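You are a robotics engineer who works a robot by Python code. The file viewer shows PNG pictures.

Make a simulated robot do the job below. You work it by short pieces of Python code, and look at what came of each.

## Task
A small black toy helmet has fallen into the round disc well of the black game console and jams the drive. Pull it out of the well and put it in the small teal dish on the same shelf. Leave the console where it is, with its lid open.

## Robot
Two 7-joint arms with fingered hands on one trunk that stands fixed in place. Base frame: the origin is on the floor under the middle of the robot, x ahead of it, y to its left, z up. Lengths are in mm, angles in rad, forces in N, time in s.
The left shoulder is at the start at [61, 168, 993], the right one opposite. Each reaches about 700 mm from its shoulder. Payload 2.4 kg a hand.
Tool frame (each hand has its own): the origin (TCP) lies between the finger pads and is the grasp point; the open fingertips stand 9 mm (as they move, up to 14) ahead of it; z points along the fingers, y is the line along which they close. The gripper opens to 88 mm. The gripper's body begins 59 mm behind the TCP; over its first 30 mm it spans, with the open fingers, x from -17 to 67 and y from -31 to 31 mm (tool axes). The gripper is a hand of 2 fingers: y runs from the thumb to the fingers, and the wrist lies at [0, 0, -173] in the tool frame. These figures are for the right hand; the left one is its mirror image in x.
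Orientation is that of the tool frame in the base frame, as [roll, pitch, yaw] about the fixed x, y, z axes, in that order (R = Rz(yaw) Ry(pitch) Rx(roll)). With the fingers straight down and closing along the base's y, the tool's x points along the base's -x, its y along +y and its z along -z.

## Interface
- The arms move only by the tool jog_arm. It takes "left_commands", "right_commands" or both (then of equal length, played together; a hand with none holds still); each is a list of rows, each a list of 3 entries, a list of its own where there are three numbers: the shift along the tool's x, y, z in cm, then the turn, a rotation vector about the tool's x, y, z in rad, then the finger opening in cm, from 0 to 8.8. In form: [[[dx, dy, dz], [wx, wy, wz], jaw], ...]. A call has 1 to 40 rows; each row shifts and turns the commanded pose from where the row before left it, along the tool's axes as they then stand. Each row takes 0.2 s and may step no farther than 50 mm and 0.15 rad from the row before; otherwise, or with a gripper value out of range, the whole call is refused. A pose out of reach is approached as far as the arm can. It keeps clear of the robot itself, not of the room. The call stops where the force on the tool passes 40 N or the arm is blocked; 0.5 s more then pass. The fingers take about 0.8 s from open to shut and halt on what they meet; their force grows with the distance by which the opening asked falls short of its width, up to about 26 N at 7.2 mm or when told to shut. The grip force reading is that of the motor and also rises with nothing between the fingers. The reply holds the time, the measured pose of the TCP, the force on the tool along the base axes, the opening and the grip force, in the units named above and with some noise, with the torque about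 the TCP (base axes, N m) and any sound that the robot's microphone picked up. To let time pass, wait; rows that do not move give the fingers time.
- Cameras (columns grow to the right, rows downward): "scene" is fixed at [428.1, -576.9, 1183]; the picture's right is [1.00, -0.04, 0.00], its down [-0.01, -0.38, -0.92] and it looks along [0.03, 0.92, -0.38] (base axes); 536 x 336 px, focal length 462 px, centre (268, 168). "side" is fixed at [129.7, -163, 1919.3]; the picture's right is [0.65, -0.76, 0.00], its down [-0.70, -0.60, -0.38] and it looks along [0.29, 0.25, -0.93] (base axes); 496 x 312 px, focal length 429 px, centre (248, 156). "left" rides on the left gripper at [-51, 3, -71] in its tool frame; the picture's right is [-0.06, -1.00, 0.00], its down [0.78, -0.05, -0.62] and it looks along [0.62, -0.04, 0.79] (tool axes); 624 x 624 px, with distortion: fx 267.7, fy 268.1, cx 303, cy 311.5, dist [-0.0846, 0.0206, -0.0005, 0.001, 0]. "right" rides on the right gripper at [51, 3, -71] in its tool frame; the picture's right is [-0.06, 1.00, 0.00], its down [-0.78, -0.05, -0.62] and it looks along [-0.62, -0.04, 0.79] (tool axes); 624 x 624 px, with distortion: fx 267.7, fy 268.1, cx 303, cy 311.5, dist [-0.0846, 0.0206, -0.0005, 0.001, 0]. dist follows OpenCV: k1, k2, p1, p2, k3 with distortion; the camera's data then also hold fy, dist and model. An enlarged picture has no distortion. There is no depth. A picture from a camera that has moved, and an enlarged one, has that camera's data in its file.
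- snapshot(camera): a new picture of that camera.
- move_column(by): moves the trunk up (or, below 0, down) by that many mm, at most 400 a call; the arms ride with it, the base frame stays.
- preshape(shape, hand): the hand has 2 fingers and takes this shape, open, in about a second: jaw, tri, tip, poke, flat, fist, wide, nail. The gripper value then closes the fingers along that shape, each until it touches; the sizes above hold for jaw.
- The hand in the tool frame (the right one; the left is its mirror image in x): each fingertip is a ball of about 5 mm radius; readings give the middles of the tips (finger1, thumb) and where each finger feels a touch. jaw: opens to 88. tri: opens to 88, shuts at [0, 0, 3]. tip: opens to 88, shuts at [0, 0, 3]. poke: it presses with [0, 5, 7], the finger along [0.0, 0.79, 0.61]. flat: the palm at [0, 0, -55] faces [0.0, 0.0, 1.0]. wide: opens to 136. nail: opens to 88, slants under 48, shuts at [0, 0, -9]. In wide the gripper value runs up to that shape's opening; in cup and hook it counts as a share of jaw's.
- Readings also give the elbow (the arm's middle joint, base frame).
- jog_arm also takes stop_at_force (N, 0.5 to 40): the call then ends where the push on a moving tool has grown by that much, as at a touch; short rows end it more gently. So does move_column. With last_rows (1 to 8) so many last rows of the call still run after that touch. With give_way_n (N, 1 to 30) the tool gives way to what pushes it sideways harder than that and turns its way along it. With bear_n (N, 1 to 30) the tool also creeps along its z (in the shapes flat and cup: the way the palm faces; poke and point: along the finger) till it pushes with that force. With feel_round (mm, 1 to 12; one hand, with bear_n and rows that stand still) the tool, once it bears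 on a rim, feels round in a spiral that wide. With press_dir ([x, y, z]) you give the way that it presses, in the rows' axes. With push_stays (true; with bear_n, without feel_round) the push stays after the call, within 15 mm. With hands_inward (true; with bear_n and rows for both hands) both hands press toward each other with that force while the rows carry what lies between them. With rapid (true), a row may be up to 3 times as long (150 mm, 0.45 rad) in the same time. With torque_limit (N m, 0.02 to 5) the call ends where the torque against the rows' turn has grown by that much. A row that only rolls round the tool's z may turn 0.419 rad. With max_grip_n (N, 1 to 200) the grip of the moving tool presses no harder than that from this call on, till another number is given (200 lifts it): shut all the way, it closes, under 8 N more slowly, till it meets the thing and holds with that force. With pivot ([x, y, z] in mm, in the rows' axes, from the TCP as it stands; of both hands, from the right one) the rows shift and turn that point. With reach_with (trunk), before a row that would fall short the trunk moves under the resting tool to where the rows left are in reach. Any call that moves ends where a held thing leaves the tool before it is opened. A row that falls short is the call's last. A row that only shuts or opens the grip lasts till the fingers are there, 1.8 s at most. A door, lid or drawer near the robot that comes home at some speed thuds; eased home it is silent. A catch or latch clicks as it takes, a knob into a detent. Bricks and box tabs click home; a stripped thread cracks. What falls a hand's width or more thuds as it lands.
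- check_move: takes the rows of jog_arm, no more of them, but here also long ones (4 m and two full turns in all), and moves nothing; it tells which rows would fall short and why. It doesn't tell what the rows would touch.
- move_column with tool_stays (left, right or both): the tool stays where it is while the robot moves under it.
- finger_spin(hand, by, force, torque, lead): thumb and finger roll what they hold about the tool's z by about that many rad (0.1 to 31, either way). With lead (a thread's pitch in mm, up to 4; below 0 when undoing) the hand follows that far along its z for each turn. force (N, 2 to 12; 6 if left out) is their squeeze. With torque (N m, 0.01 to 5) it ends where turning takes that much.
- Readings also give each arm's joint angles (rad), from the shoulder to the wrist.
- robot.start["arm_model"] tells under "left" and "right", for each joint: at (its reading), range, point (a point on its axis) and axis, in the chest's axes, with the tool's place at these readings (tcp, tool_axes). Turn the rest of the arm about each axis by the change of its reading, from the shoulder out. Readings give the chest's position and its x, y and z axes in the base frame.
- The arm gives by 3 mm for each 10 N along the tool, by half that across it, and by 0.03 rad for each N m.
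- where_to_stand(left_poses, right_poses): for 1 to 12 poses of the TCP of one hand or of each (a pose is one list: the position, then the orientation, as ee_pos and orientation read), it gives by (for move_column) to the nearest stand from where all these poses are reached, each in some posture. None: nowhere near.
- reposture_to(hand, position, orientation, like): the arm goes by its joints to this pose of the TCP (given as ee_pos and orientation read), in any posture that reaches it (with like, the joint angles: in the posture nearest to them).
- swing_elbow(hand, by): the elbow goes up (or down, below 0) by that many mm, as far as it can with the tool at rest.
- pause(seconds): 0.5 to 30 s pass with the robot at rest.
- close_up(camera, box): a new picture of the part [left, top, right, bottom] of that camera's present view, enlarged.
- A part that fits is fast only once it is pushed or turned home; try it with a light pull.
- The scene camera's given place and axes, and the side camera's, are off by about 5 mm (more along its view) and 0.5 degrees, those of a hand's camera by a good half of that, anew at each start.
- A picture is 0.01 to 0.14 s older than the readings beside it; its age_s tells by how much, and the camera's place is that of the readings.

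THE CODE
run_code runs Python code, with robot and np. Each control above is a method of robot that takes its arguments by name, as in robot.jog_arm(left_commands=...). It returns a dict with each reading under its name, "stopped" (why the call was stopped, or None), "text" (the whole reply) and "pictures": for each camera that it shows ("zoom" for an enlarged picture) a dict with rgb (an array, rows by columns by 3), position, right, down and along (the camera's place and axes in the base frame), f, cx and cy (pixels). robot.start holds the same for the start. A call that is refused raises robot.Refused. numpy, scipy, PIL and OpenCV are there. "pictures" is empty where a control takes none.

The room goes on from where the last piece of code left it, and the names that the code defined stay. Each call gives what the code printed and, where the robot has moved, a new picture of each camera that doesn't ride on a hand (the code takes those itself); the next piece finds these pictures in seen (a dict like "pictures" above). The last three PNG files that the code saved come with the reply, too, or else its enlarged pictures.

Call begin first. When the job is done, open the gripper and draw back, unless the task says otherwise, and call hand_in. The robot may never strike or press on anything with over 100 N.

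Request:
begin()

```text
The code runs in /workdir/runs/start0.
time: 0.0
left_ee_pos: [376.9, 268.2, 1020.7]
left_orientation: [-3.141, -0.003, -3.141]
left_force: [-0.5, 0.0, 0.0]
left_ft_torque: [-0.01, -0.01, 0.02]
left_width: 87.8
left_grasp_force: 0.1
left_shape: jaw
left_fingertips: [[0.0, 49.4, 2.9], [-0.1, -49.3, 3.1]]
left_joint angles: [2.34, 1.073, -1.606, 1.703, -1.197, 2.012, -0.86]
left_elbow: [186.8, 390.6, 1078.4]
right_ee_pos: [346.6, -91.4, 950.4]
right_orientation: [-3.14, -0.001, 3.14]
right_force: [0.8, 0.5, 0.7]
right_ft_torque: [-0.01, 0.0, -0.03]
right_width: 88.1
right_grasp_force: 0.0
right_shape: jaw
right_fingertips: [[0.6, 49.3, 4.2], [-0.6, -48.9, 3.0]]
right_joint angles: [1.765, 0.644, -1.077, 2.044, 1.838, -2.011, -0.108]
right_elbow: [293.0, -307.8, 1013.3]
trunk travel left (down, up): [-225.0, 625.0]
chest position: [45.8, -0.4, 995.8]
chest axes: [[0.9856, -0.0001, -0.1691], [0.0, 1.0, -0.0007], [0.1691, 0.0007, 0.9856]]
at 0 s; pictures: scene, side
```

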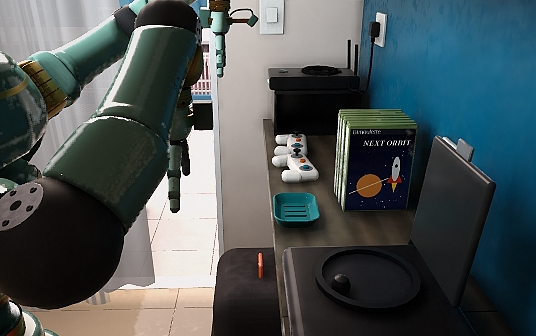

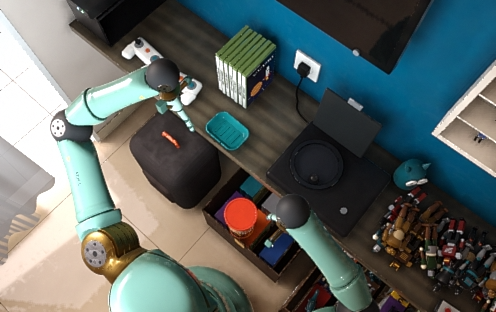

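```python
from PIL import Image
import numpy as np
print(robot.start.keys())
print(robot.start["arm_model"])
def save(p,name,scale=1):
    im=Image.fromarray(np.asarray(p['rgb']).astype(np.uint8))
    if scale!=1: im=im.resize((int(im.width*scale),int(im.height*scale)),Image.LANCZOS)
    im.save(name)
def meta(p): return {k:(np.round(v,4).tolist() if not isinstance(v,(str,type(None))) else v) for k,v in p.items() if k!='rgb'}
r=robot.close_up(camera='scene',box=[290,220,450,336]); z1=r['pictures']['zoom']; save(z1,'a.png'); print(meta(z1), z1['rgb'].shape)
r=robot.close_up(camera='side',box=[260,100,390,220]); z2=r['pictures']['zoom']; save(z2,'b.png'); print(meta(z2), z2['rgb'].shape)
r=robot.snapshot(camera='right'); p=r['pictures']['right']; save(p,'c.png'); print(meta(p))
```

```text
dict_keys(['stopped', 'text', 'time', 'left_ee_pos', 'left_orientation', 'left_force', 'left_ft_torque', 'left_width', 'left_grasp_force', 'left_shape', 'left_fingertips', 'left_joint angles', 'left_elbow', 'right_ee_pos', 'right_orientation', 'right_force', 'right_ft_torque', 'right_width', 'right_grasp_force', 'right_shape', 'right_fingertips', 'right_joint angles', 'right_elbow', 'trunk travel left (down, up)', 'chest position', 'chest axes', 'pictures', 'arm_model'])
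{'left': {'at': [2.34084, 1.07268, -1.60588, 1.70379, -1.19747, 2.01271, -0.85992], 'range': [[-1.15192, 2.96706], [-0.40143, 2.56563], [-2.56563, 2.56563], [0.03491, 2.51327], [-2.86234, 2.86234], [-2.00713, 2.00713], [-3.00197, 3.00197]], 'point': [[16.1, 103.1, 0.0], [16.1, 167.2, 0.0], [43.8, 238.4, 27.2], [126.4, 391.5, 106.7], [186.1, 366.6, 160.9], [288.2, 266.4, 252.3], [297.6, 266.5, 198.2]], 'axis': [[0.0001, -1.0, -0.0007], [-0.699, -0.0005, 0.7152], [-0.3416, -0.8783, -0.3345], [0.6764, 0.0173, -0.7363], [-0.6014, 0.59, -0.5387], [0.6425, 0.7579, 0.1127], [-0.1719, -0.0008, 0.9851]], 'slides': [False, False, False, False, False, False, False], 'tcp': [317.9, 266.6, 81.8], 'tool_axes': [[-0.9851, -0.0001, -0.1719], [-0.0003, 1.0, 0.0008], [0.1719, 0.0008, -0.9851]]}, 'right': {'at': [1.764, 0.64385, -1.07722, 2.04361, 1.83713, -2.00992, -0.10751], 'range': [[-1.15192, 2.96706], [-0.40143, 2.56563], [-2.56563, 2.56563], [0.03491, 2.51327], [-2.86234, 2.86234], [-2.00713, 2.00713], [-3.00197, 3.00197]], 'point': [[16.1, -104.4, -0.1], [16.1, -168.5, -0.2], [79.8, -217.2, 12.5], [239.9, -311.5, 57.7], [266.2, -245.5, 103.4], [269.9, -92.7, 177.2], [279.3, -92.7, 123.0]], 'axis': [[0.0001, -1.0, -0.0007], [0.1958, 0.0007, -0.9806], [0.7843, -0.6003, 0.1562], [-0.4513, -0.3795, 0.8076], [0.0218, 0.9001, 0.4351], [0.9794, -0.1065, 0.1714], [0.1724, -0.0003, -0.985]], 'slides': [False, False, False, False, False, False, False], 'tcp': [299.7, -92.7, 6.7], 'tool_axes': [[-0.985, -0.0008, -0.1724], [-0.0008, 1.0, -0.0004], [0.1724, -0.0003, -0.985]]}}
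{'position': [428.1, -576.9, 1183.0], 'right': [0.9993, -0.0377, 0.0], 'down': [-0.0145, -0.3832, -0.9235], 'along': [0.0348, 0.9229, -0.3835], 'f': 1337.0, 'cx': -27.4, 'cy': -150.6, 'age_s': 0.051} (336, 536, 3)
{'position': [129.7, -163.0, 1919.3], 'right': [0.6527, -0.7577, 0.0], 'down': [-0.7012, -0.604, -0.3787], 'along': [0.2869, 0.2472, -0.9255], 'f': 1114.4, 'cx': 47.8, 'cy': 145.6, 'age_s': 0.037} (312, 496, 3)
{'position': [294.9, -88.3, 1021.5], 'right': [0.0624, 0.998, -0.0013], 'down': [0.785, -0.0483, 0.6176], 'along': [0.6164, -0.0395, -0.7865], 'f': 267.7, 'cx': 303.0, 'cy': 311.5, 'fy': 268.1, 'dist': [-0.0846, 0.0206, -0.0005, 0.001, 0.0], 'model': 'radial', 'age_s': 0.053}
at 0 s; pictures: a.png, b.png, c.png
```

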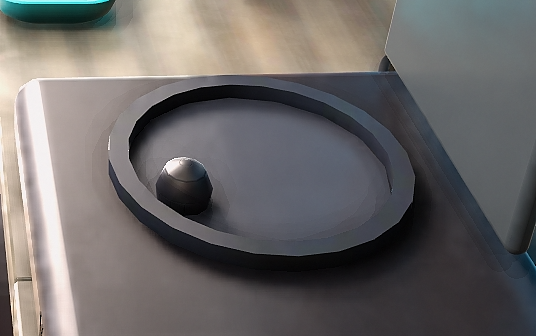

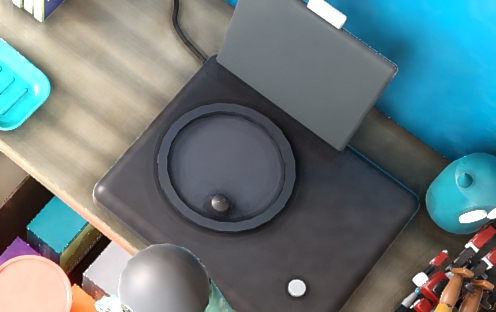

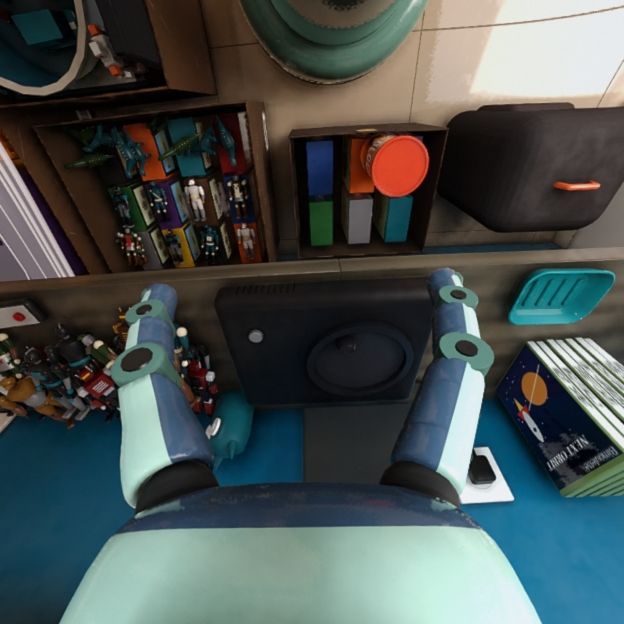

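```python
import cv2
from scipy.spatial.transform import Rotation as Rot
def ray(p,u,v):
    if 'dist' in p and p.get('dist') is not None and np.any(p['dist']):
        K=np.array([[p['f'],0,p['cx']],[0,p.get('fy',p['f']),p['cy']],[0,0,1.]])
        x,y=cv2.undistortPoints(np.array([[[u,v]]],float),K,np.array(p['dist'],float))[0,0]
    else:
        x=(u-p['cx'])/p['f']; y=(v-p['cy'])/p.get('fy',p['f'])
    d=x*np.array(p['right'])+y*np.array(p['down'])+np.array(p['along'])
    return np.array(p['position'],float), d/np.linalg.norm(d)
def tri(*obs):
    A=np.zeros((3,3));b=np.zeros(3);R=[]
    for p,u,v in obs:
        o,d=ray(p,u,v);M=np.eye(3)-np.outer(d,d);A+=M;b+=M@o;R.append((o,M))
    X=np.linalg.solve(A,b)
    return np.round(X,1),[round(float(np.linalg.norm(M@(X-o))),1) for o,M in R]
def onz(p,u,v,z):
    o,d=ray(p,u,v); return np.round(o+d*(z-o[2])/d[2],1)
def proj(p,X):
    v=np.array(X,float)-np.array(p['position']);c=np.array([v@np.array(p['right']),v@np.array(p['down']),v@np.array(p['along'])])
    if 'dist' in p and p.get('dist') is not None and np.any(p['dist']):
        K=np.array([[p['f'],0,p['cx']],[0,p.get('fy',p['f']),p['cy']],[0,0,1.]])
        return cv2.projectPoints(c[None],np.zeros(3),np.zeros(3),K,np.array(p['dist'],float))[0][0,0]
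    return np.array([p['cx']+p['f']*c[0]/c[2],p['cy']+p.get('fy',p['f'])*c[1]/c[2]])
print('helmet',tri((z1,184,186),(z2,219,205),(p,348,344)))
print('helmet',tri((z1,184,186),(z2,219,205)))
print('well',tri((z1,261,166),(z2,226,167),(p,360,361)))
S=robot.start['pictures']
print('dish',tri((S['scene'],296,206),(S['side'],227,130),(p,562,295)))
r=robot.close_up(camera='right',box=[290,300,430,420]); z3=r['pictures']['zoom']; save(z3,'a.png'); print(meta(z3), z3['rgb'].shape)
r=robot.close_up(camera='scene',box=[260,175,340,235]); z4=r['pictures']['zoom']; save(z4,'b.png'); print(meta(z4))
r=robot.snapshot(camera='left'); pl=r['pictures']['left']; save(pl,'c.png'); print(meta(pl))
```

```text
helmet (array([549.8, -43.8, 777.9]), [4.2, 2.0, 5.6])
helmet (array([550.4, -44.5, 783.1]), [0.4, 0.4])
well (array([592.7, -22.7, 771.8]), [5.5, 1.7, 6.9])
dish (array([514.2, 254.1, 745.8]), [7.2, 2.2, 8.6])
{'position': [294.9, -88.3, 1021.5], 'right': [0.0624, 0.998, -0.0013], 'down': [0.785, -0.0483, 0.6176], 'along': [0.6164, -0.0395, -0.7865], 'f': 1158.5, 'cx': 57.0, 'cy': 95.2, 'age_s': 0.053} (624, 624, 3)
{'position': [428.1, -576.9, 1183.0], 'right': [0.9993, -0.0377, 0.0], 'down': [-0.0145, -0.3832, -0.9235], 'along': [0.0348, 0.9229, -0.3835], 'f': 2584.8, 'cx': 88.8, 'cy': -39.2, 'age_s': 0.051}
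{'position': [427.7, 272.3, 1093.0], 'right': [0.0623, -0.9981, 0.0005], 'down': [-0.7832, -0.0486, 0.6199], 'along': [-0.6187, -0.039, -0.7847], 'f': 267.7, 'cx': 303.0, 'cy': 311.5, 'fy': 268.1, 'dist': [-0.0846, 0.0206, -0.0005, 0.001, 0.0], 'model': 'radial', 'age_s': 0.048}
at 0 s; pictures: a.png, b.png, c.png
```

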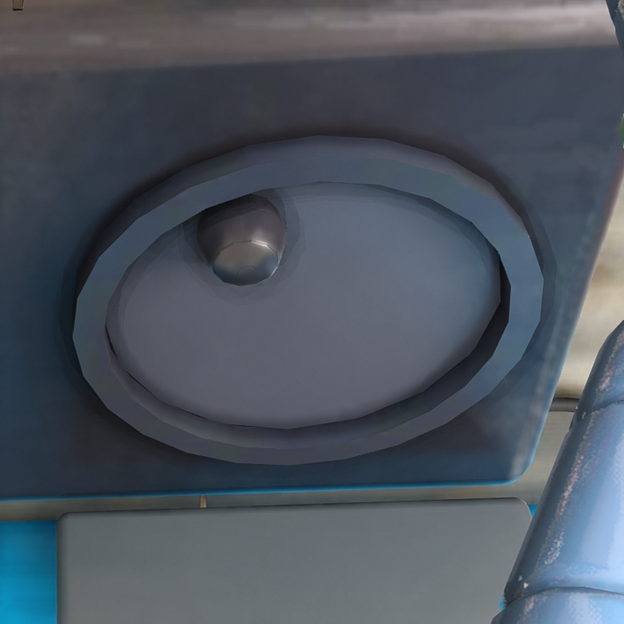

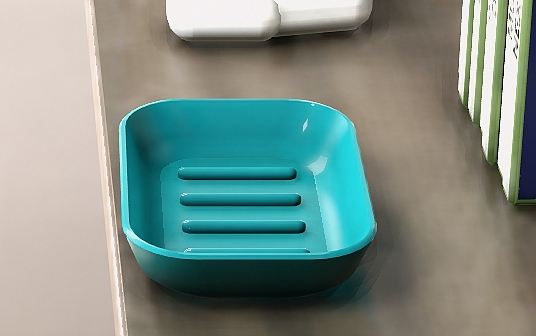

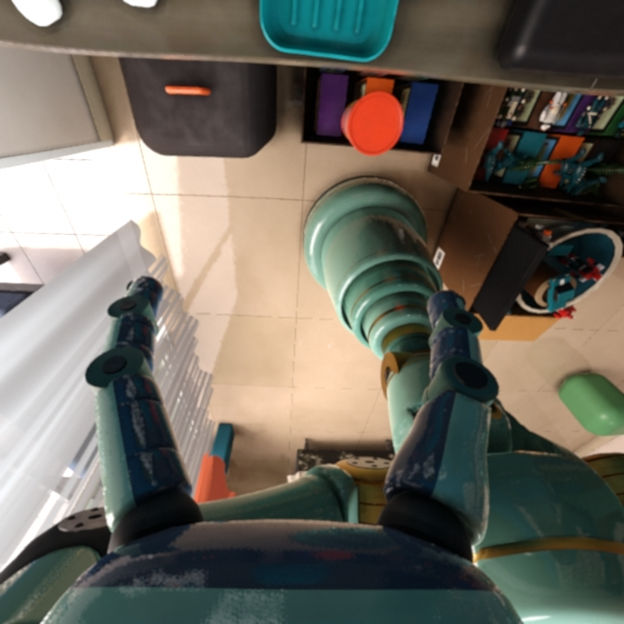

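```python
def Rm(rpy): return Rot.from_euler('xyz',rpy).as_matrix()
def rpy(R): return Rot.from_matrix(R).as_euler('xyz').tolist()
R0=np.array([[-1,0,0],[0,1,0],[0,0,-1.]])
def Rg(yaw,tilt=0,tdir=0):
    # yaw about z; then tilt so that fingers point toward the azimuth tdir
    R=Rot.from_euler('z',np.radians(yaw)).as_matrix()@R0
    a=np.radians(tdir); ax=np.array([np.sin(a),-np.cos(a),0])
    return Rot.from_rotvec(ax*np.radians(tilt)).as_matrix()@R
print(Rg(0,20,0)[:,2])
def wts(hand,poses):
    try:
        r=robot.where_to_stand(**{hand+'_poses':[list(map(float,p))+rpy(R) for p,R in poses]})
        return r['text']
    except robot.Refused as e: return 'REF '+str(e)
H=[550,-44,780]; D=[514,254,760]
for hand in ['right','left']:
    for yaw in ([26] if hand=='right' else [26,206]):
        for t in [0,15,30]:
            print(hand,yaw,t,'H',wts(hand,[(H,Rg(yaw,t,26)),([550,-44,850],Rg(yaw,t,26))]))
            print(hand,yaw,t,'D',wts(hand,[(D,Rg(yaw,t,35)),([514,254,850],Rg(yaw,t,35))]))
```

```text
[ 0.34202014  0.         -0.93969262]
right 26 0 H by: None
right 26 0 D by: None
right 26 15 H by: -100.0
right 26 15 D by: None
right 26 30 H by: -100.0
right 26 30 D by: None
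left 26 0 H by: None
left 26 0 D by: -100.0
left 26 15 H by: None
left 26 15 D by: -100.0
left 26 30 H by: -100.0
left 26 30 D by: 0.0
left 206 0 H by: None
left 206 0 D by: -100.0
left 206 15 H by: None
left 206 15 D by: -100.0
left 206 30 H by: -100.0
left 206 30 D by: 0.0
at 0 s; pictures: scene, side
```

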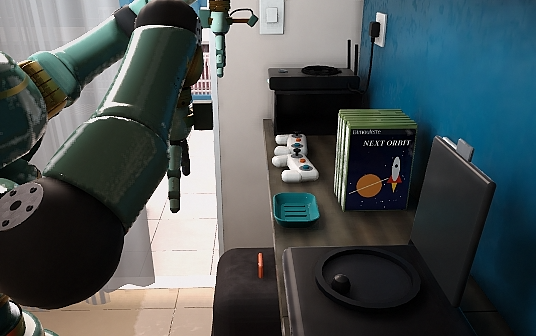

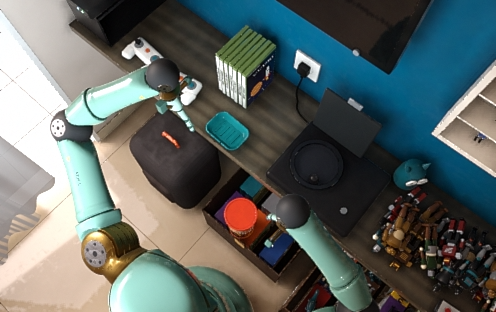

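```python
for hand,yaws,tds in [('left',[206,180,160,0],[-25,0]),('right',[26,0,45],[15,40])]:
  for yaw in yaws:
    for td in tds:
        out=[]
        for t in [10,20,30,40,50]:
            a=wts(hand,[(H,Rg(yaw,t,td)),([550,-44,830],Rg(yaw,t,td))])
            out.append((t,a[4:]))
        print(hand,yaw,td,'H',out)
for yaw in [26,45]:
    out=[]
    for t in [30,40,50,60]:
        out.append((t,wts('right',[([505,240,765],Rg(yaw,t,43))])))
    print(yaw,out)
```

```text
left 206 -25 H [(10, '-100.0'), (20, '-100.0'), (30, '-100.0'), (40, '-100.0'), (50, '0.0')]
left 206 0 H [(10, 'None'), (20, '-100.0'), (30, '-100.0'), (40, '-100.0'), (50, '0.0')]
left 180 -25 H [(10, '-100.0'), (20, '-100.0'), (30, '-100.0'), (40, '-100.0'), (50, '0.0')]
left 180 0 H [(10, 'None'), (20, '-100.0'), (30, '-100.0'), (40, '-100.0'), (50, '0.0')]
left 160 -25 H [(10, '-100.0'), (20, '-100.0'), (30, '-100.0'), (40, '-100.0'), (50, '0.0')]
left 160 0 H [(10, 'None'), (20, '-100.0'), (30, '-100.0'), (40, '-100.0'), (50, '0.0')]
left 0 -25 H [(10, '-100.0'), (20, '-100.0'), (30, '-100.0'), (40, '-100.0'), (50, '0.0')]
left 0 0 H [(10, 'None'), (20, '-100.0'), (30, '-100.0'), (40, '-100.0'), (50, '0.0')]
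right 26 15 H [(10, '-100.0'), (20, '-100.0'), (30, '0.0'), (40, '0.0'), (50, '0.0')]
right 26 40 H [(10, '-100.0'), (20, '-100.0'), (30, '-100.0'), (40, '0.0'), (50, '0.0')]
right 0 15 H [(10, '-100.0'), (20, '-100.0'), (30, '0.0'), (40, '0.0'), (50, '0.0')]
right 0 40 H [(10, '-100.0'), (20, '-100.0'), (30, '-100.0'), (40, '0.0'), (50, '0.0')]
right 45 15 H [(10, '-100.0'), (20, '-100.0'), (30, '0.0'), (40, '0.0'), (50, '0.0')]
right 45 40 H [(10, '-100.0'), (20, '-100.0'), (30, '-100.0'), (40, '0.0'), (50, '0.0')]
26 [(30, 'by: None'), (40, 'by: -200.0'), (50, 'by: -200.0'), (60, 'by: -200.0')]
45 [(30, 'by: None'), (40, 'by: -200.0'), (50, 'by: -200.0'), (60, 'by: -200.0')]
at 0 s; pictures: scene, side
```

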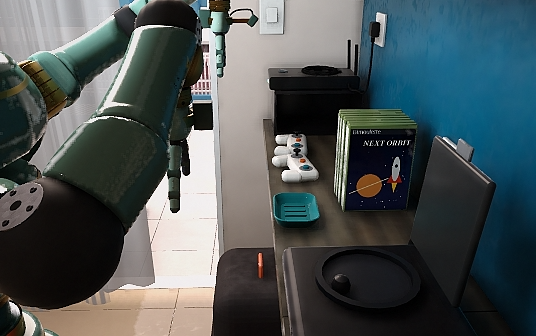

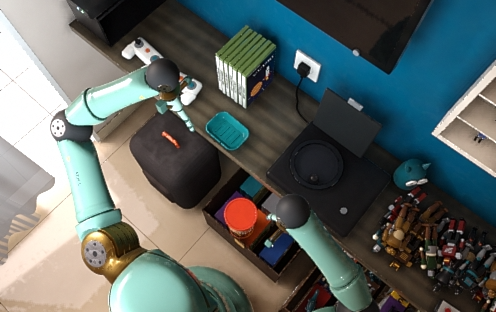

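```python
last=dict(robot.start)
def upd(r):
    global last
    for k,v in r.items():
        if k!='pictures': last[k]=v
    return r
def pose(h): return np.array(last[h+'_ee_pos'],float),Rm(last[h+'_orientation'])
def rows_to(p0,R0_,p1,R1,jaw,step=30,astep=0.1):
    p1=np.array(p1,float)
    rv=Rot.from_matrix(R0_.T@R1).as_rotvec()
    n=max(1,int(np.ceil(np.linalg.norm(p1-p0)/step)),int(np.ceil(np.linalg.norm(rv)/astep)))
    rows=[];R=R0_.copy()
    for i in range(n):
        d=R.T@((p1-p0)/n)/10
        rows.append([d.tolist(),(rv/n).tolist(),float(jaw)])
        R=R@Rot.from_rotvec(rv/n).as_matrix()
    return rows
def show(h):
    print(h,'pos',last[h+'_ee_pos'],'rpy',last[h+'_orientation'],'F',last[h+'_force'],'w',last[h+'_width'],'g',last[h+'_grasp_force'],'q',last[h+'_joint angles'],'elbow',last[h+'_elbow'],'stopped',last['stopped'])
def go(h,p1,R1,jaw,step=30,astep=0.1,**kw):
    p0,Rc=pose(h)
    rows=rows_to(p0,Rc,p1,R1,jaw,step,astep)
    r=upd(robot.jog_arm(**{h+'_commands':rows},**kw)); show(h); return r
def chk(h,wps,jaw=8.8):
    p0,Rc=pose(h);rows=[]
    for p1,R1 in wps:
        rows+=rows_to(p0,Rc,p1,R1,jaw,45,0.14);p0=np.array(p1,float);Rc=R1
    r=robot.check_move(**{h+'_commands':rows}); print(len(rows),r['text']); return r
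chk('right',[([300,-300,1000],Rg(0,20,0))])
```

```text
5 every row is in reach
right fingertips at the last pose, as now bent (base frame): [[299.0, -252.0, 997.0], [299.0, -350.0, 998.0]]
at 0 s; pictures: scene, side
```

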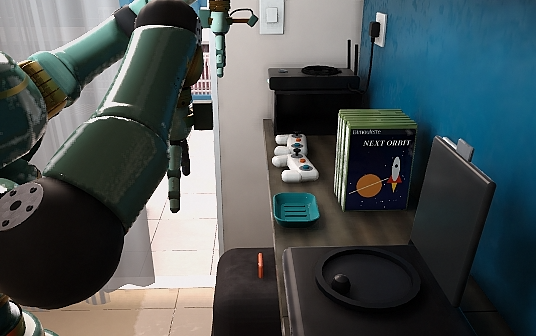

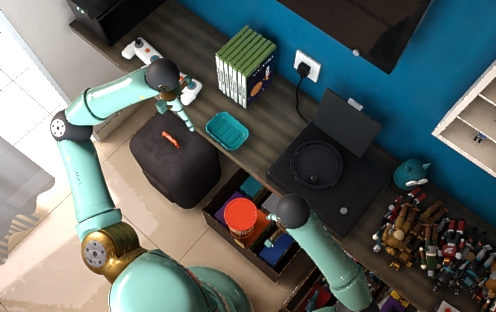

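```python
go('right',[310,-290,990],Rg(0,15,0),8.8)
r=upd(robot.move_column(by=-100)); print(r['text'])
```

```text
right pos [307.2, -289.8, 988.7] rpy [3.14, 0.266, -3.14] F [0.0, 0.7, 0.3] w 88.1 g 0.0 q [2.063, 1.475, -1.182, 2.204, 1.854, -1.922, -0.792] elbow [107.3, -435.6, 1018.8] stopped None
time: 4.3
left_ee_pos: [375.5, 267.4, 922.0]
left_orientation: [-3.141, -0.004, -3.141]
left_force: [0.1, 0.9, -0.8]
left_ft_torque: [0.01, 0.03, -0.02]
left_width: 87.8
left_grasp_force: 0.1
left_shape: jaw
left_fingertips: [[0.0, 49.4, 2.9], [-0.1, -49.3, 3.1]]
left_joint angles: [2.505, 1.119, -1.648, 1.782, -1.143, 2.019, -0.82]
left_elbow: [193.4, 401.1, 978.7]
right_ee_pos: [307.8, -289.8, 891.4]
right_orientation: [3.14, 0.266, -3.138]
right_force: [0.2, -0.4, -0.3]
right_ft_torque: [0.02, 0.0, 0.0]
right_width: 88.1
right_grasp_force: 0.0
right_shape: jaw
right_fingertips: [[0.6, 49.3, 4.2], [0.1, -49.4, 2.6]]
right_joint angles: [1.609, 1.484, -0.55, 2.253, 1.901, -2.005, -0.75]
right_elbow: [127.2, -437.3, 905.7]
trunk travel left (down, up): [-125.0, 725.0]
chest position: [66.0, 0.1, 895.3]
chest axes: [[0.9669, 0.0, -0.2553], [0.0, 1.0, 0.0001], [0.2553, -0.0001, 0.9669]]
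at 4 s; pictures: scene, side
```

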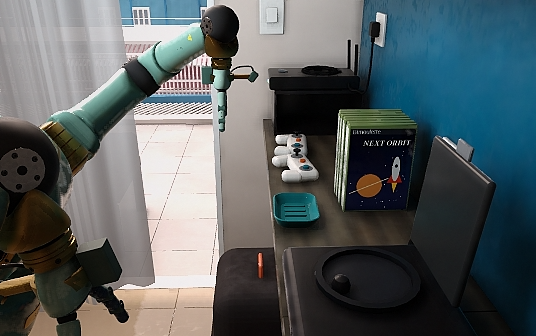

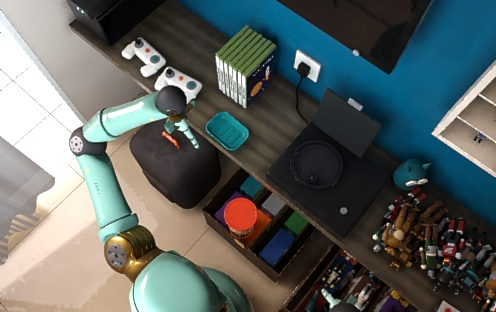

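```python
sc,sd=seen['scene'],seen['side']
print('cases corner top front', tri((sc,352,129),(sd,247,77)))
print('cases bottom front', tri((sc,343,210),(sd,247,108)), onz(sc,343,210,735),onz(sd,247,108,735))
print('lid top', tri((sc,436,136),(sd,330,89)), tri((sc,495,183),(sd,381,125)))
chk('left',[([480,240,880],Rg(0,25,0)),([520,100,880],Rg(0,25,0)),([535,-44,850],Rg(10,25,0)),([550,-44,780],Rg(10,25,0))])
for yaw,t,td in [(10,20,0),(15,20,0),(15,25,15),(15,30,15),(20,30,20),(20,35,20),(10,25,10)]:
    print(yaw,t,td)
    chk('left',[([480,240,880],Rg(0,25,0)),([535,-44,850],Rg(yaw,t,td)),([552,-46,775],Rg(yaw,t,td))])
```

```text
cases corner top front (array([619.2, 261.1, 912.5]), [1.5, 1.5])
cases bottom front (array([614.8, 259.8, 739.8]), [0.9, 0.9]) [615.8 268.2 735. ] [617.7 261.6 735. ]
lid top (array([699.2,  53. , 968.8]), [2.3, 2.3]) (array([ 705.9, -103.9,  963.3]), [1.1, 1.1])
14 every row is in reach
left fingertips at the last pose, as now bent (base frame): [[544.0, 4.0, 774.0], [560.0, -94.0, 781.0]]
10 20 0
13 every row is in reach
left fingertips at the last pose, as now bent (base frame): [[546.0, 2.0, 770.0], [562.0, -95.0, 776.0]]
15 20 0
13 every row is in reach
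left fingertips at the last pose, as now bent (base frame): [[542.0, 1.0, 768.0], [566.0, -95.0, 777.0]]
15 25 15
13 every row is in reach
left fingertips at the last pose, as now bent (base frame): [[541.0, 1.0, 772.0], [566.0, -94.0, 772.0]]
15 30 15
13 every row is in reach
left fingertips at the last pose, as now bent (base frame): [[541.0, 1.0, 772.0], [567.0, -94.0, 772.0]]
20 30 20
13 every row is in reach
left fingertips at the last pose, as now bent (base frame): [[537.0, 0.0, 773.0], [571.0, -93.0, 773.0]]
20 35 20
13 every row is in reach
left fingertips at the last pose, as now bent (base frame): [[537.0, 0.0, 773.0], [571.0, -93.0, 773.0]]
10 25 10
13 every row is in reach
left fingertips at the last pose, as now bent (base frame): [[545.0, 2.0, 772.0], [562.0, -96.0, 772.0]]
at 4 s; pictures: scene, side
```

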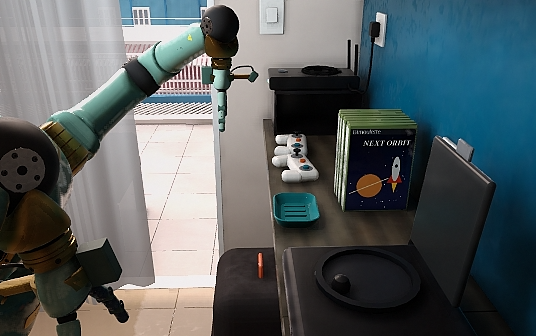

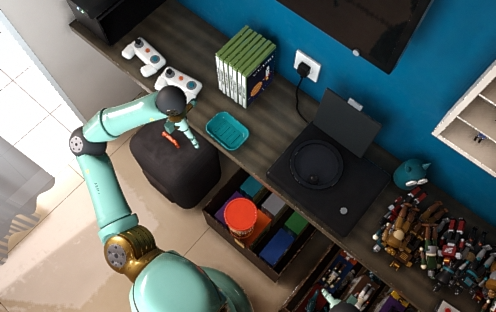

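```python
go('left',[490,245,870],Rg(0,25,0),8.8)
d1=robot.snapshot(camera='left')['pictures']['left']; save(d1,'a.png'); print(meta(d1))
```

```text
left pos [490.4, 244.3, 870.0] rpy [-3.139, 0.435, -3.14] F [-0.3, 0.2, 0.9] w 87.8 g 0.0 q [2.304, 1.066, -1.672, 1.801, -1.569, 1.499, -0.833] elbow [221.8, 390.1, 957.2] stopped None
{'position': [505.9, 249.1, 956.4], 'right': [0.0588, -0.9979, 0.0285], 'down': [-0.9723, -0.0507, 0.2281], 'along': [-0.2261, -0.0412, -0.9733], 'f': 267.7, 'cx': 303.0, 'cy': 311.5, 'fy': 268.1, 'dist': [-0.0846, 0.0206, -0.0005, 0.001, 0.0], 'model': 'radial', 'age_s': 0.027}
at 6 s; pictures: scene, side, a.png
```

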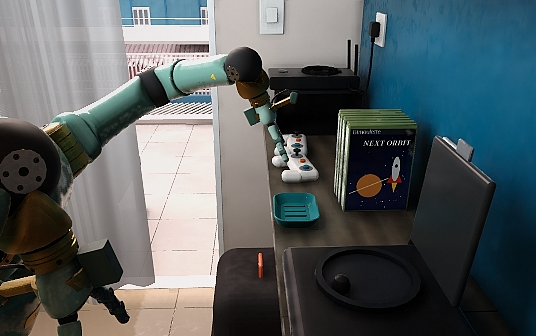

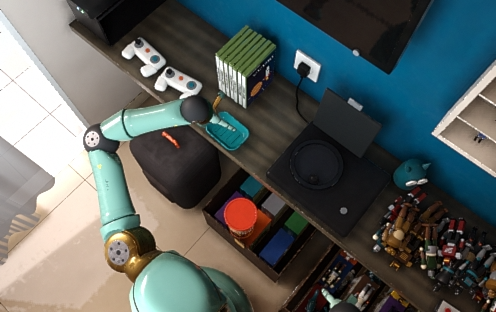

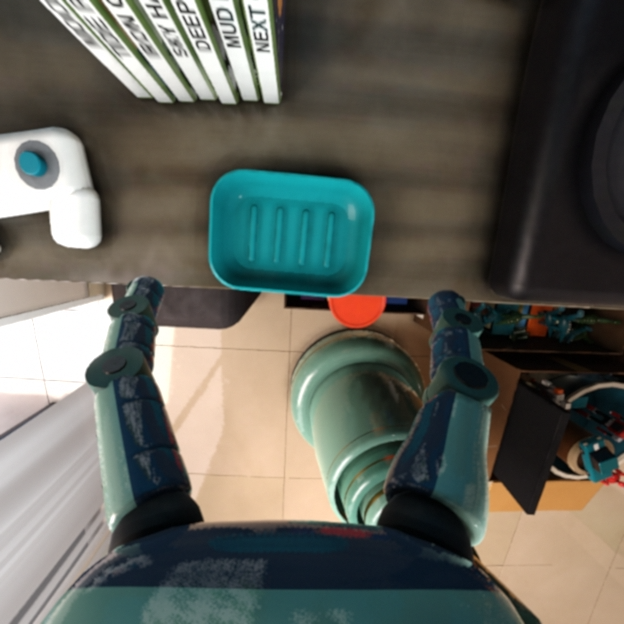

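```python
dz1=robot.close_up(camera='left',box=[190,140,390,340])['pictures']['zoom']; save(dz1,'a.png')
go('left',[510,110,870],Rg(0,25,0),8.8)
d2=robot.snapshot(camera='left')['pictures']['left']; save(d2,'b.png')
go('left',[525,-44,860],Rg(15,25,15),8.8)
h1=robot.snapshot(camera='left')['pictures']['left']; save(h1,'c.png'); print(meta(h1))
```

```text
left pos [509.5, 111.6, 868.6] rpy [3.141, 0.444, 3.141] F [0.2, -0.3, 0.1] w 87.8 g 0.1 q [2.257, 0.674, -1.658, 1.733, -1.597, 1.48, -0.508] elbow [288.6, 314.7, 984.0] stopped None
left pos [526.6, -43.6, 859.5] rpy [3.14, 0.431, -2.882] F [0.2, -0.1, -0.4] w 87.8 g 0.0 q [2.239, 0.059, -1.691, 1.243, -1.58, 1.555, -0.148] elbow [331.3, 157.1, 994.6] stopped None
{'position': [543.7, -36.1, 947.3], 'right': [0.3118, -0.9499, 0.0239], 'down': [-0.9253, -0.2978, 0.2348], 'along': [-0.2159, -0.0953, -0.9717], 'f': 267.7, 'cx': 303.0, 'cy': 311.5, 'fy': 268.1, 'dist': [-0.0846, 0.0206, -0.0005, 0.001, 0.0], 'model': 'radial', 'age_s': 0.045}
at 10 s; pictures: scene, side, a.png, b.png, c.png
```

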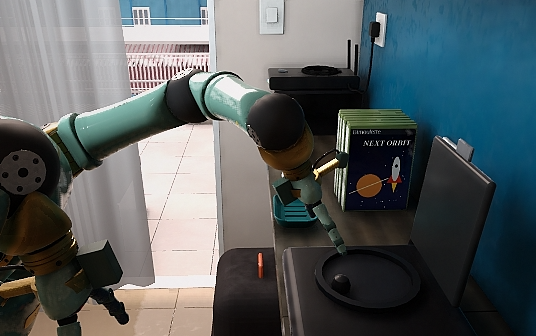

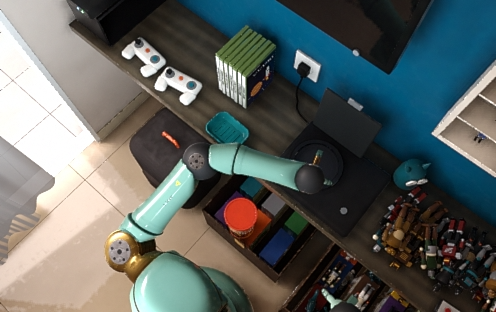

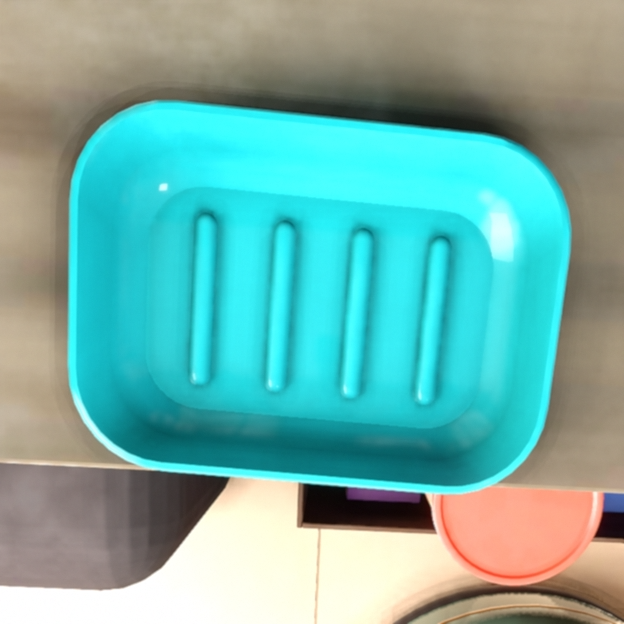

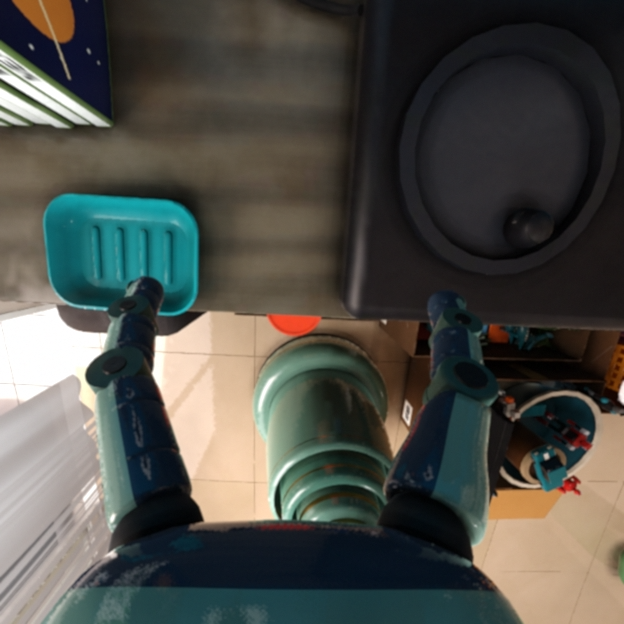

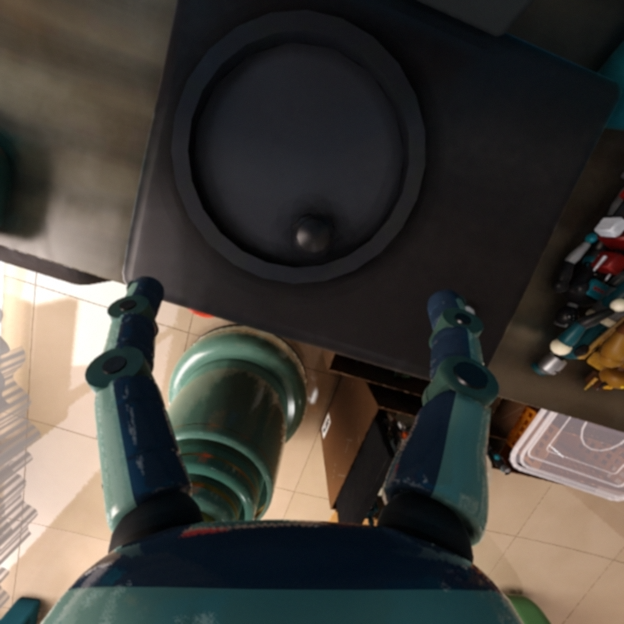

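```python
def gam(p,name,g=0.6):
    a=np.asarray(p['rgb']).astype(float)/255
    Image.fromarray((255*a**g).astype(np.uint8)).save(name)
hz=robot.close_up(camera='left',box=[255,180,365,290])['pictures']['zoom']; gam(hz,'a.png',0.8); print(meta(hz))
sz=robot.close_up(camera='scene',box=[300,255,390,311])['pictures']['zoom']; gam(sz,'b.png',0.8); print(meta(sz))
rp=robot.snapshot(camera='right')['pictures']['right']; u=proj(rp,H); print(u)
rz=robot.close_up(camera='right',box=[int(u[0]-55),int(u[1]-55),int(u[0]+55),int(u[1]+55)])['pictures']['zoom']; gam(rz,'c.png',0.8); print(meta(rz))
```

```text
{'position': [543.7, -36.1, 947.3], 'right': [0.3118, -0.9499, 0.0239], 'down': [-0.9253, -0.2978, 0.2348], 'along': [-0.2159, -0.0953, -0.9717], 'f': 1479.3, 'cx': 272.4, 'cy': 742.6, 'age_s': 0.045}
{'position': [428.1, -576.9, 1183.0], 'right': [0.9993, -0.0377, 0.0], 'down': [-0.0145, -0.3832, -0.9235], 'along': [0.0348, 0.9229, -0.3835], 'f': 2748.9, 'cx': -190.6, 'cy': -516.9, 'age_s': 0.048}
[499.67879717 341.98504129]
{'position': [240.7, -289.6, 944.8], 'right': [0.0556, 0.9982, 0.0195], 'down': [0.596, -0.0489, 0.8015], 'along': [0.8011, -0.033, -0.5977], 'f': 1339.7, 'cx': -721.2, 'cy': 152.7, 'age_s': 0.05}
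at 10 s; pictures: a.png, b.png, c.png
```

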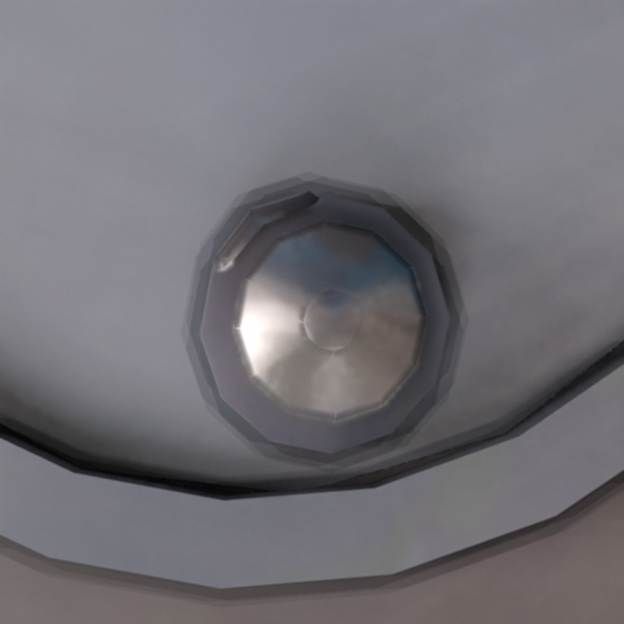

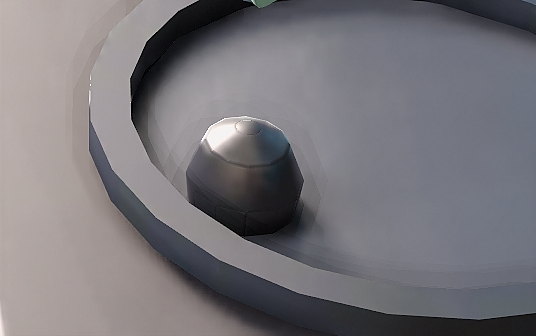

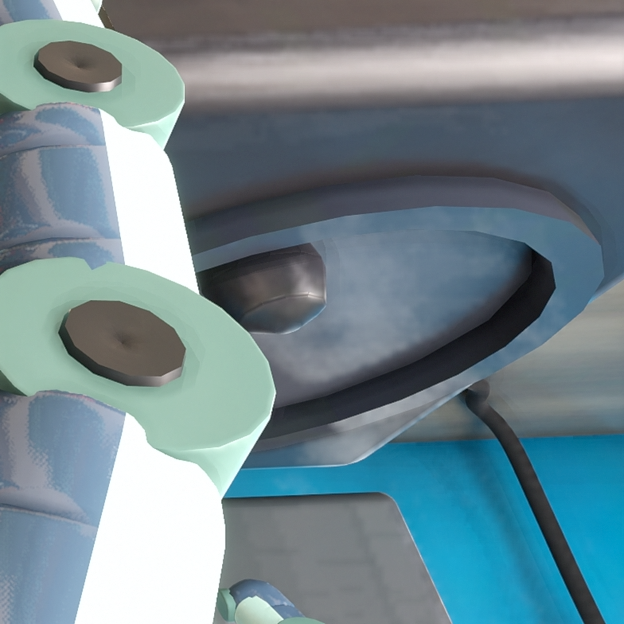

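```python
print('top',tri((hz,331,321),(sz,247,127)))
def crop(p,box,name,s=6,g=0.5):
    a=(255*(np.asarray(p['rgb']).astype(float)/255)**g).astype(np.uint8)
    im=Image.fromarray(a).crop(box); im.resize((im.width*s,im.height*s),Image.BICUBIC).save(name)
crop(d2,(480,180,580,280),'a.png',8)
# fit of rim circle from hand camera views
from scipy.optimize import least_squares
obs=[(h1,[(300,11),(425,150),(300,282),(172,150)]),]
from PIL import ImageDraw
def circ(c,r,n=72): 
    t=np.linspace(0,2*np.pi,n); return np.stack([c[0]+r*np.cos(t),c[1]+r*np.sin(t),np.full(n,c[2])],1)
crop(h1,(160,0,440,300),'b.png',3)
crop(d2,(384,10,624,290),'c.png',3)
```

```text
top (array([551.8, -43. , 795.8]), [0.7, 0.7])
at 10 s; pictures: a.png, b.png, c.png
```

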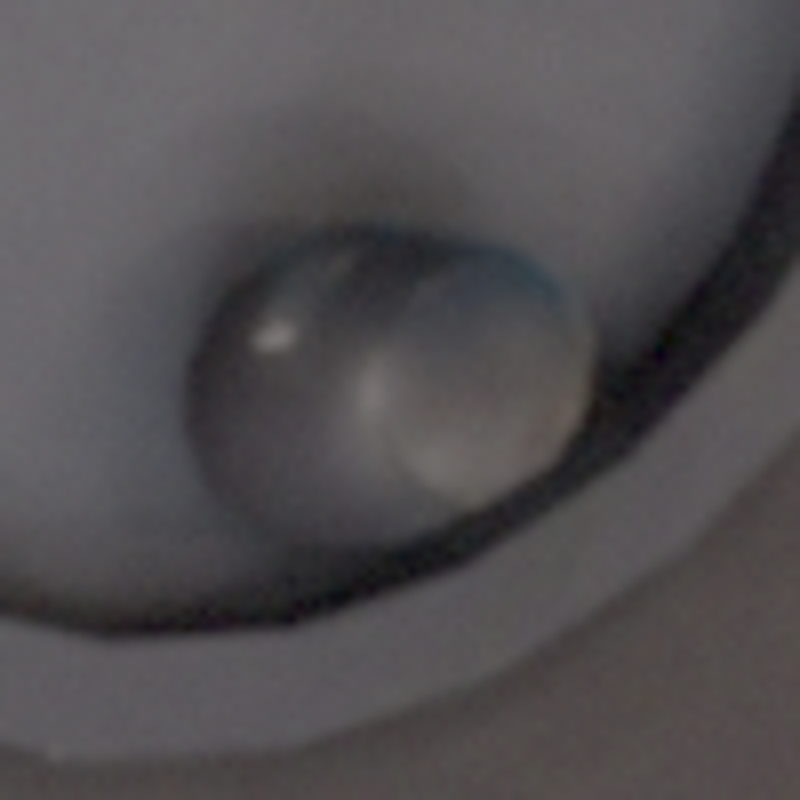

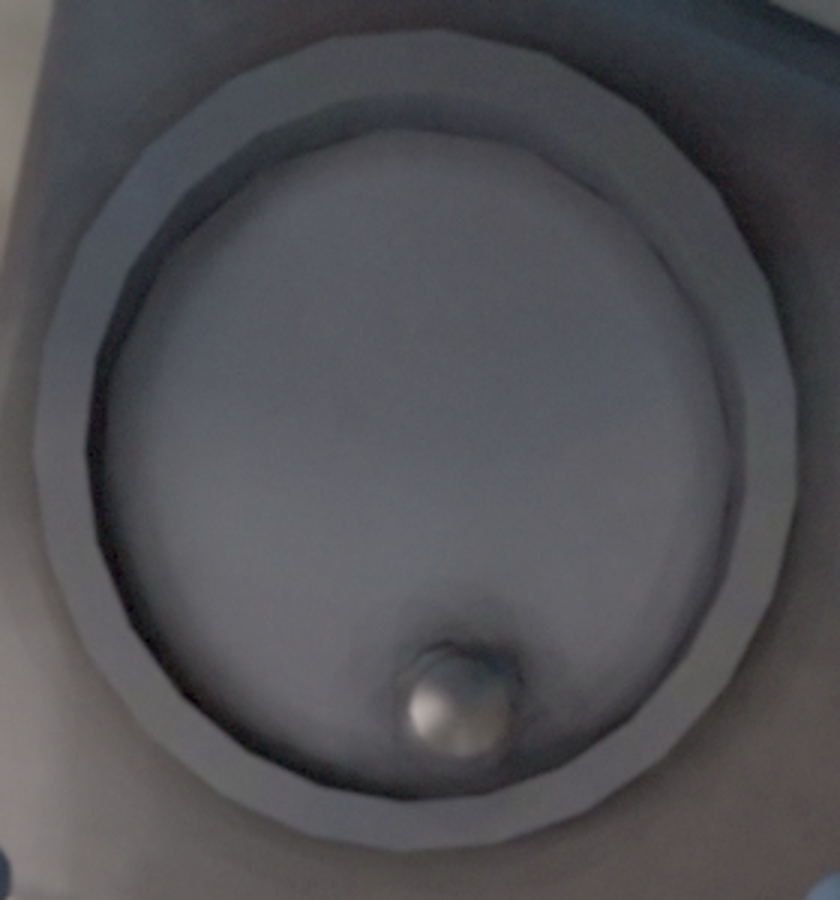

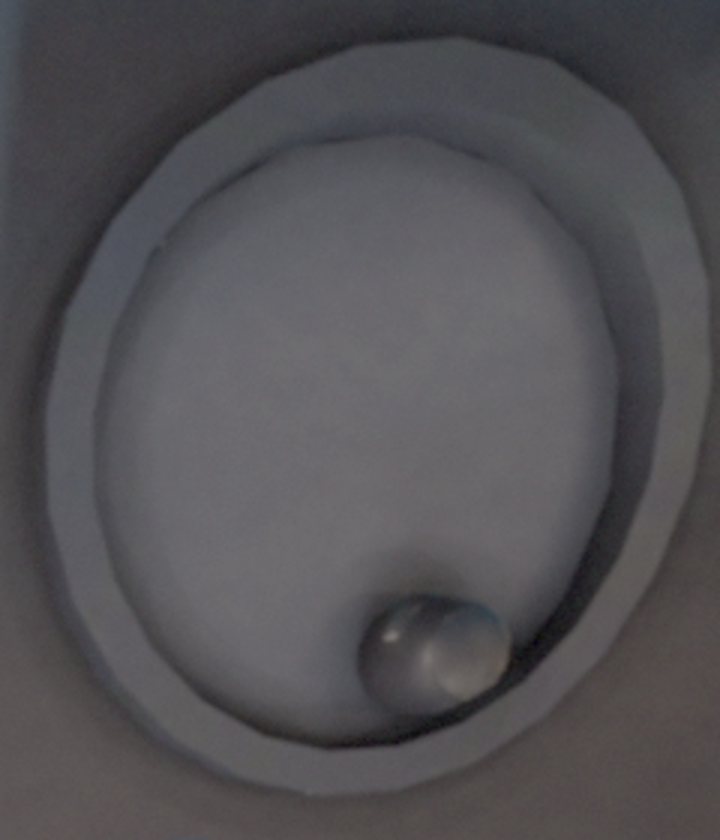

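```python
def A(pts,ox,oy,s): return [((x+.5)/s+ox-.5,(y+.5)/s+oy-.5) for x,y in pts]
outer=[(h1,A([(440,30),(545,52),(640,110),(718,190),(770,290),(797,400),(795,500),(765,605),(668,750),(500,845),(400,850),(215,797),(95,655),(35,460),(80,245),(140,155),(340,37)],160,0,3)),
       (d2,A([(455,38),(550,60),(628,110),(682,190),(710,290),(695,480),(620,640),(480,760),(310,795),(150,720),(50,510),(65,310),(180,145),(360,47)],384,10,3))]
inner=[(h1,A([(85,455),(97,360),(130,270),(270,135),(440,92),(745,400),(720,570),(640,710),(490,790),(400,800),(250,750),(130,630)],160,0,3)),
       (d2,A([(95,420),(110,330),(162,245),(662,310),(655,480),(590,610),(470,715),(340,750),(200,700),(115,580)],384,10,3))]
floor=[(d2,A([(400,135),(480,160),(540,195),(590,265),(617,370),(610,480),(575,570),(300,148)],384,10,3)),
       (h1,A([(400,128),(520,150),(630,215),(700,310),(728,420),(280,165),(190,235),(108,400)],160,0,3))]
def fit(obs,x0):
    def f(x):
        return [np.linalg.norm(onz2(p,u,v,x[2])[:2]-x[:2])-x[3] for p,pts in obs for u,v in pts]
    s=least_squares(f,x0); return np.round(s.x,1), np.round(np.std(s.fun),2)
def onz2(p,u,v,z):
    o,d=ray(p,u,v); return o+d*(z-o[2])/d[2]
for o in (outer,inner,floor): print(fit(o,[595,-22,780,70]))
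print('top',tri((hz,331,321),(d2,480+510/8,180+385/8)))
for z in [770,775,780]:
    print(z,onz(hz,197,320,z),onz(hz,457,310,z),onz(hz,312,182,z),onz(hz,335,455,z))
```

```text
(array([594.6, -21.3, 776.7,  76. ]), np.float64(0.53))
(array([594.7, -21. , 777.4,  65.2]), np.float64(0.58))
(array([594.8, -21.7, 766.1,  66.7]), np.float64(0.51))
top (array([552.3, -43.5, 788.9]), [0.6, 0.6])
770 [549.2 -29.6 770. ] [559.7 -57.8 770. ] [567.6 -37.4 770. ] [539.7 -49.6 770. ]
775 [549.1 -29.8 775. ] [559.2 -57.2 775. ] [567.  -37.4 775. ] [539.8 -49.3 775. ]
780 [548.9 -30.  780. ] [558.8 -56.5 780. ] [566.3 -37.3 780. ] [539.9 -48.9 780. ]
at 10 s; pictures: none, as the robot has not moved
```

```python
RG=Rg(24,25,24)
C=np.array([553.5,-43.3,773.0])
tcp=C-3*RG[:,2]
print(tcp)
r=chk('left',[(tcp+[0,0,40],RG),(tcp-[0,0,4],RG),(tcp+[0,0,60],RG)],4.2)
if 'every row' in r['text']:
    go('left',tcp+[0,0,40],RG,4.2,step=15)
    print(last['left_fingertips'])
    h2=robot.snapshot(camera='left')['pictures']['left']; gam(h2,'a.png',0.6)
    hz2=robot.close_up(camera='left',box=[200,150,400,350])['pictures']['zoom']; gam(hz2,'b.png',0.8)
    sz2=robot.close_up(camera='scene',box=[290,235,410,311])['pictures']['zoom']; gam(sz2,'c.png',0.8)
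```

```text
[552.34175702 -43.815683   775.71892336]
5 every row is in reach
left fingertips at the last pose, as now bent (base frame): [[532.0, 0.0, 834.0], [572.0, -91.0, 834.0]]
left pos [550.6, -44.7, 815.7] rpy [3.137, 0.442, -2.723] F [0.7, 0.4, 0.7] w 34.9 g 0.0 q [2.147, -0.021, -1.765, 1.1, -1.639, 1.52, -0.049] elbow [340.4, 134.3, 967.9] stopped None
[[-0.3, 17.9, 2.6], [-0.2, -25.1, 3.0]]
at 12 s; pictures: scene, side, a.png, b.png, c.png
```

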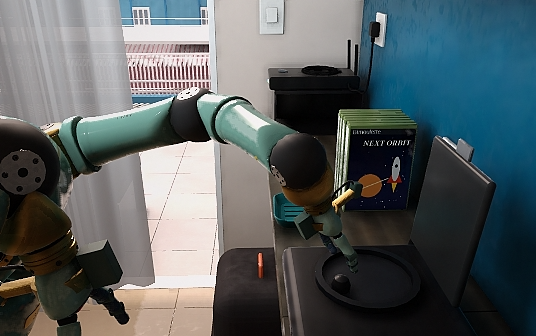

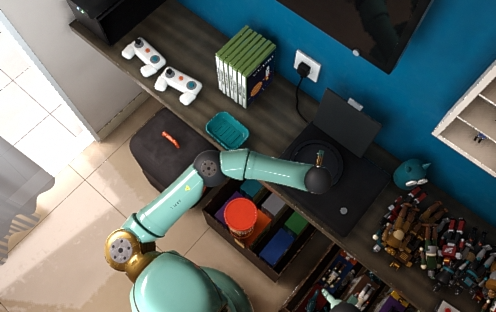

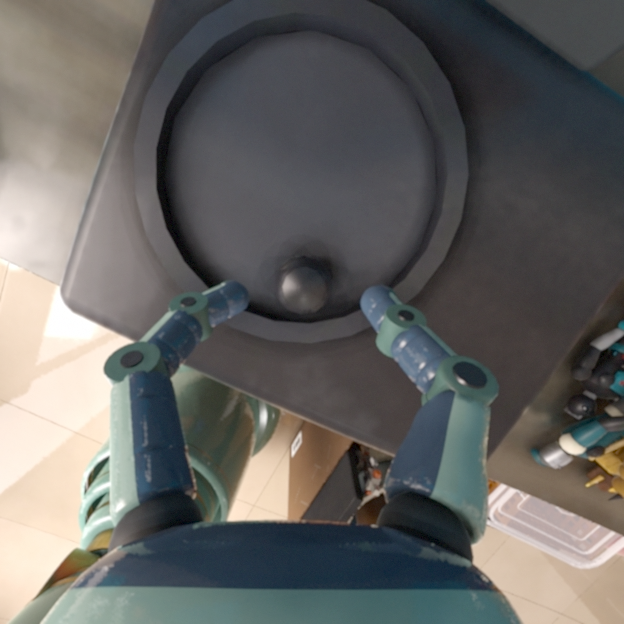

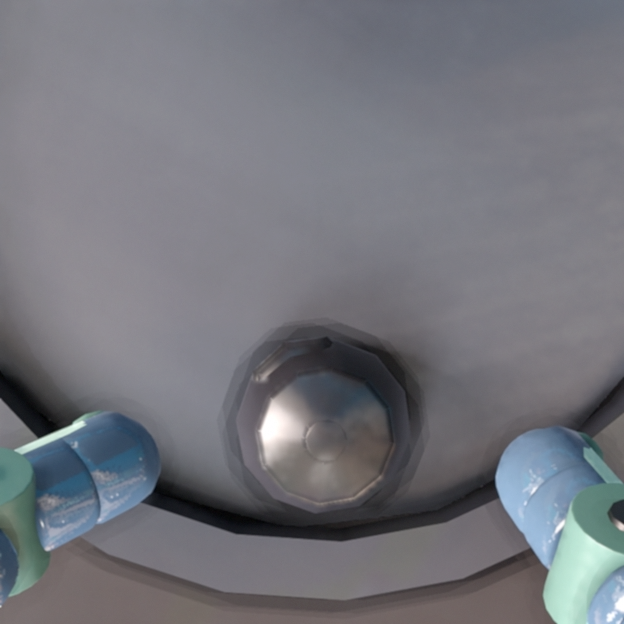

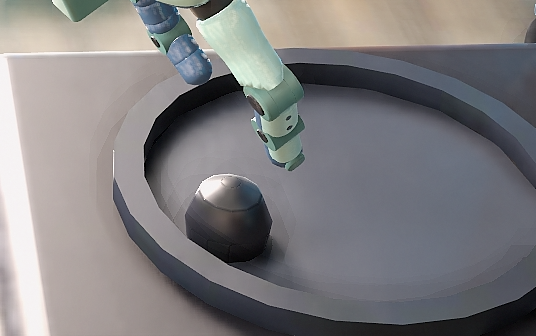

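```python
r=upd(robot.pause(seconds=1)); show('left'); print(last['left_fingertips'])
h2=robot.snapshot(camera='left')['pictures']['left']
hz2=robot.close_up(camera='left',box=[200,190,400,390])['pictures']['zoom']
P,R=pose('left')
im=Image.fromarray(np.asarray(hz2['rgb']).astype(np.uint8)); dr=ImageDraw.Draw(im)
for t in last['left_fingertips']:
    u=proj(hz2,P+R@np.array(t)); dr.ellipse([u[0]-4,u[1]-4,u[0]+4,u[1]+4],fill='red'); print(P+R@np.array(t),u)
for X in circ([553.5,-43.3,775],14.5,24):
    u=proj(hz2,X); dr.ellipse([u[0]-2,u[1]-2,u[0]+2,u[1]+2],fill='yellow')
for X in circ([594.7,-21.2,777],65.5,90):
    u=proj(hz2,X); dr.ellipse([u[0]-2,u[1]-2,u[0]+2,u[1]+2],fill='lime')
im.save('a.png')
```

```text
left pos [551.1, -44.8, 815.8] rpy [3.137, 0.442, -2.723] F [0.4, -0.2, 0.7] w 41.3 g 0.0 q [2.145, -0.021, -1.763, 1.096, -1.639, 1.52, -0.052] elbow [340.4, 134.3, 967.9] stopped None
[[-0.1, 25.6, 3.1], [0.1, -25.9, 2.8]]
[541.93671939 -20.84220703 813.1469933 ] [102.97520771 313.70930335]
[562.68054311 -67.98107617 813.11881951] [560.21789638 339.43119419]
at 13 s; pictures: scene, side, a.png
```

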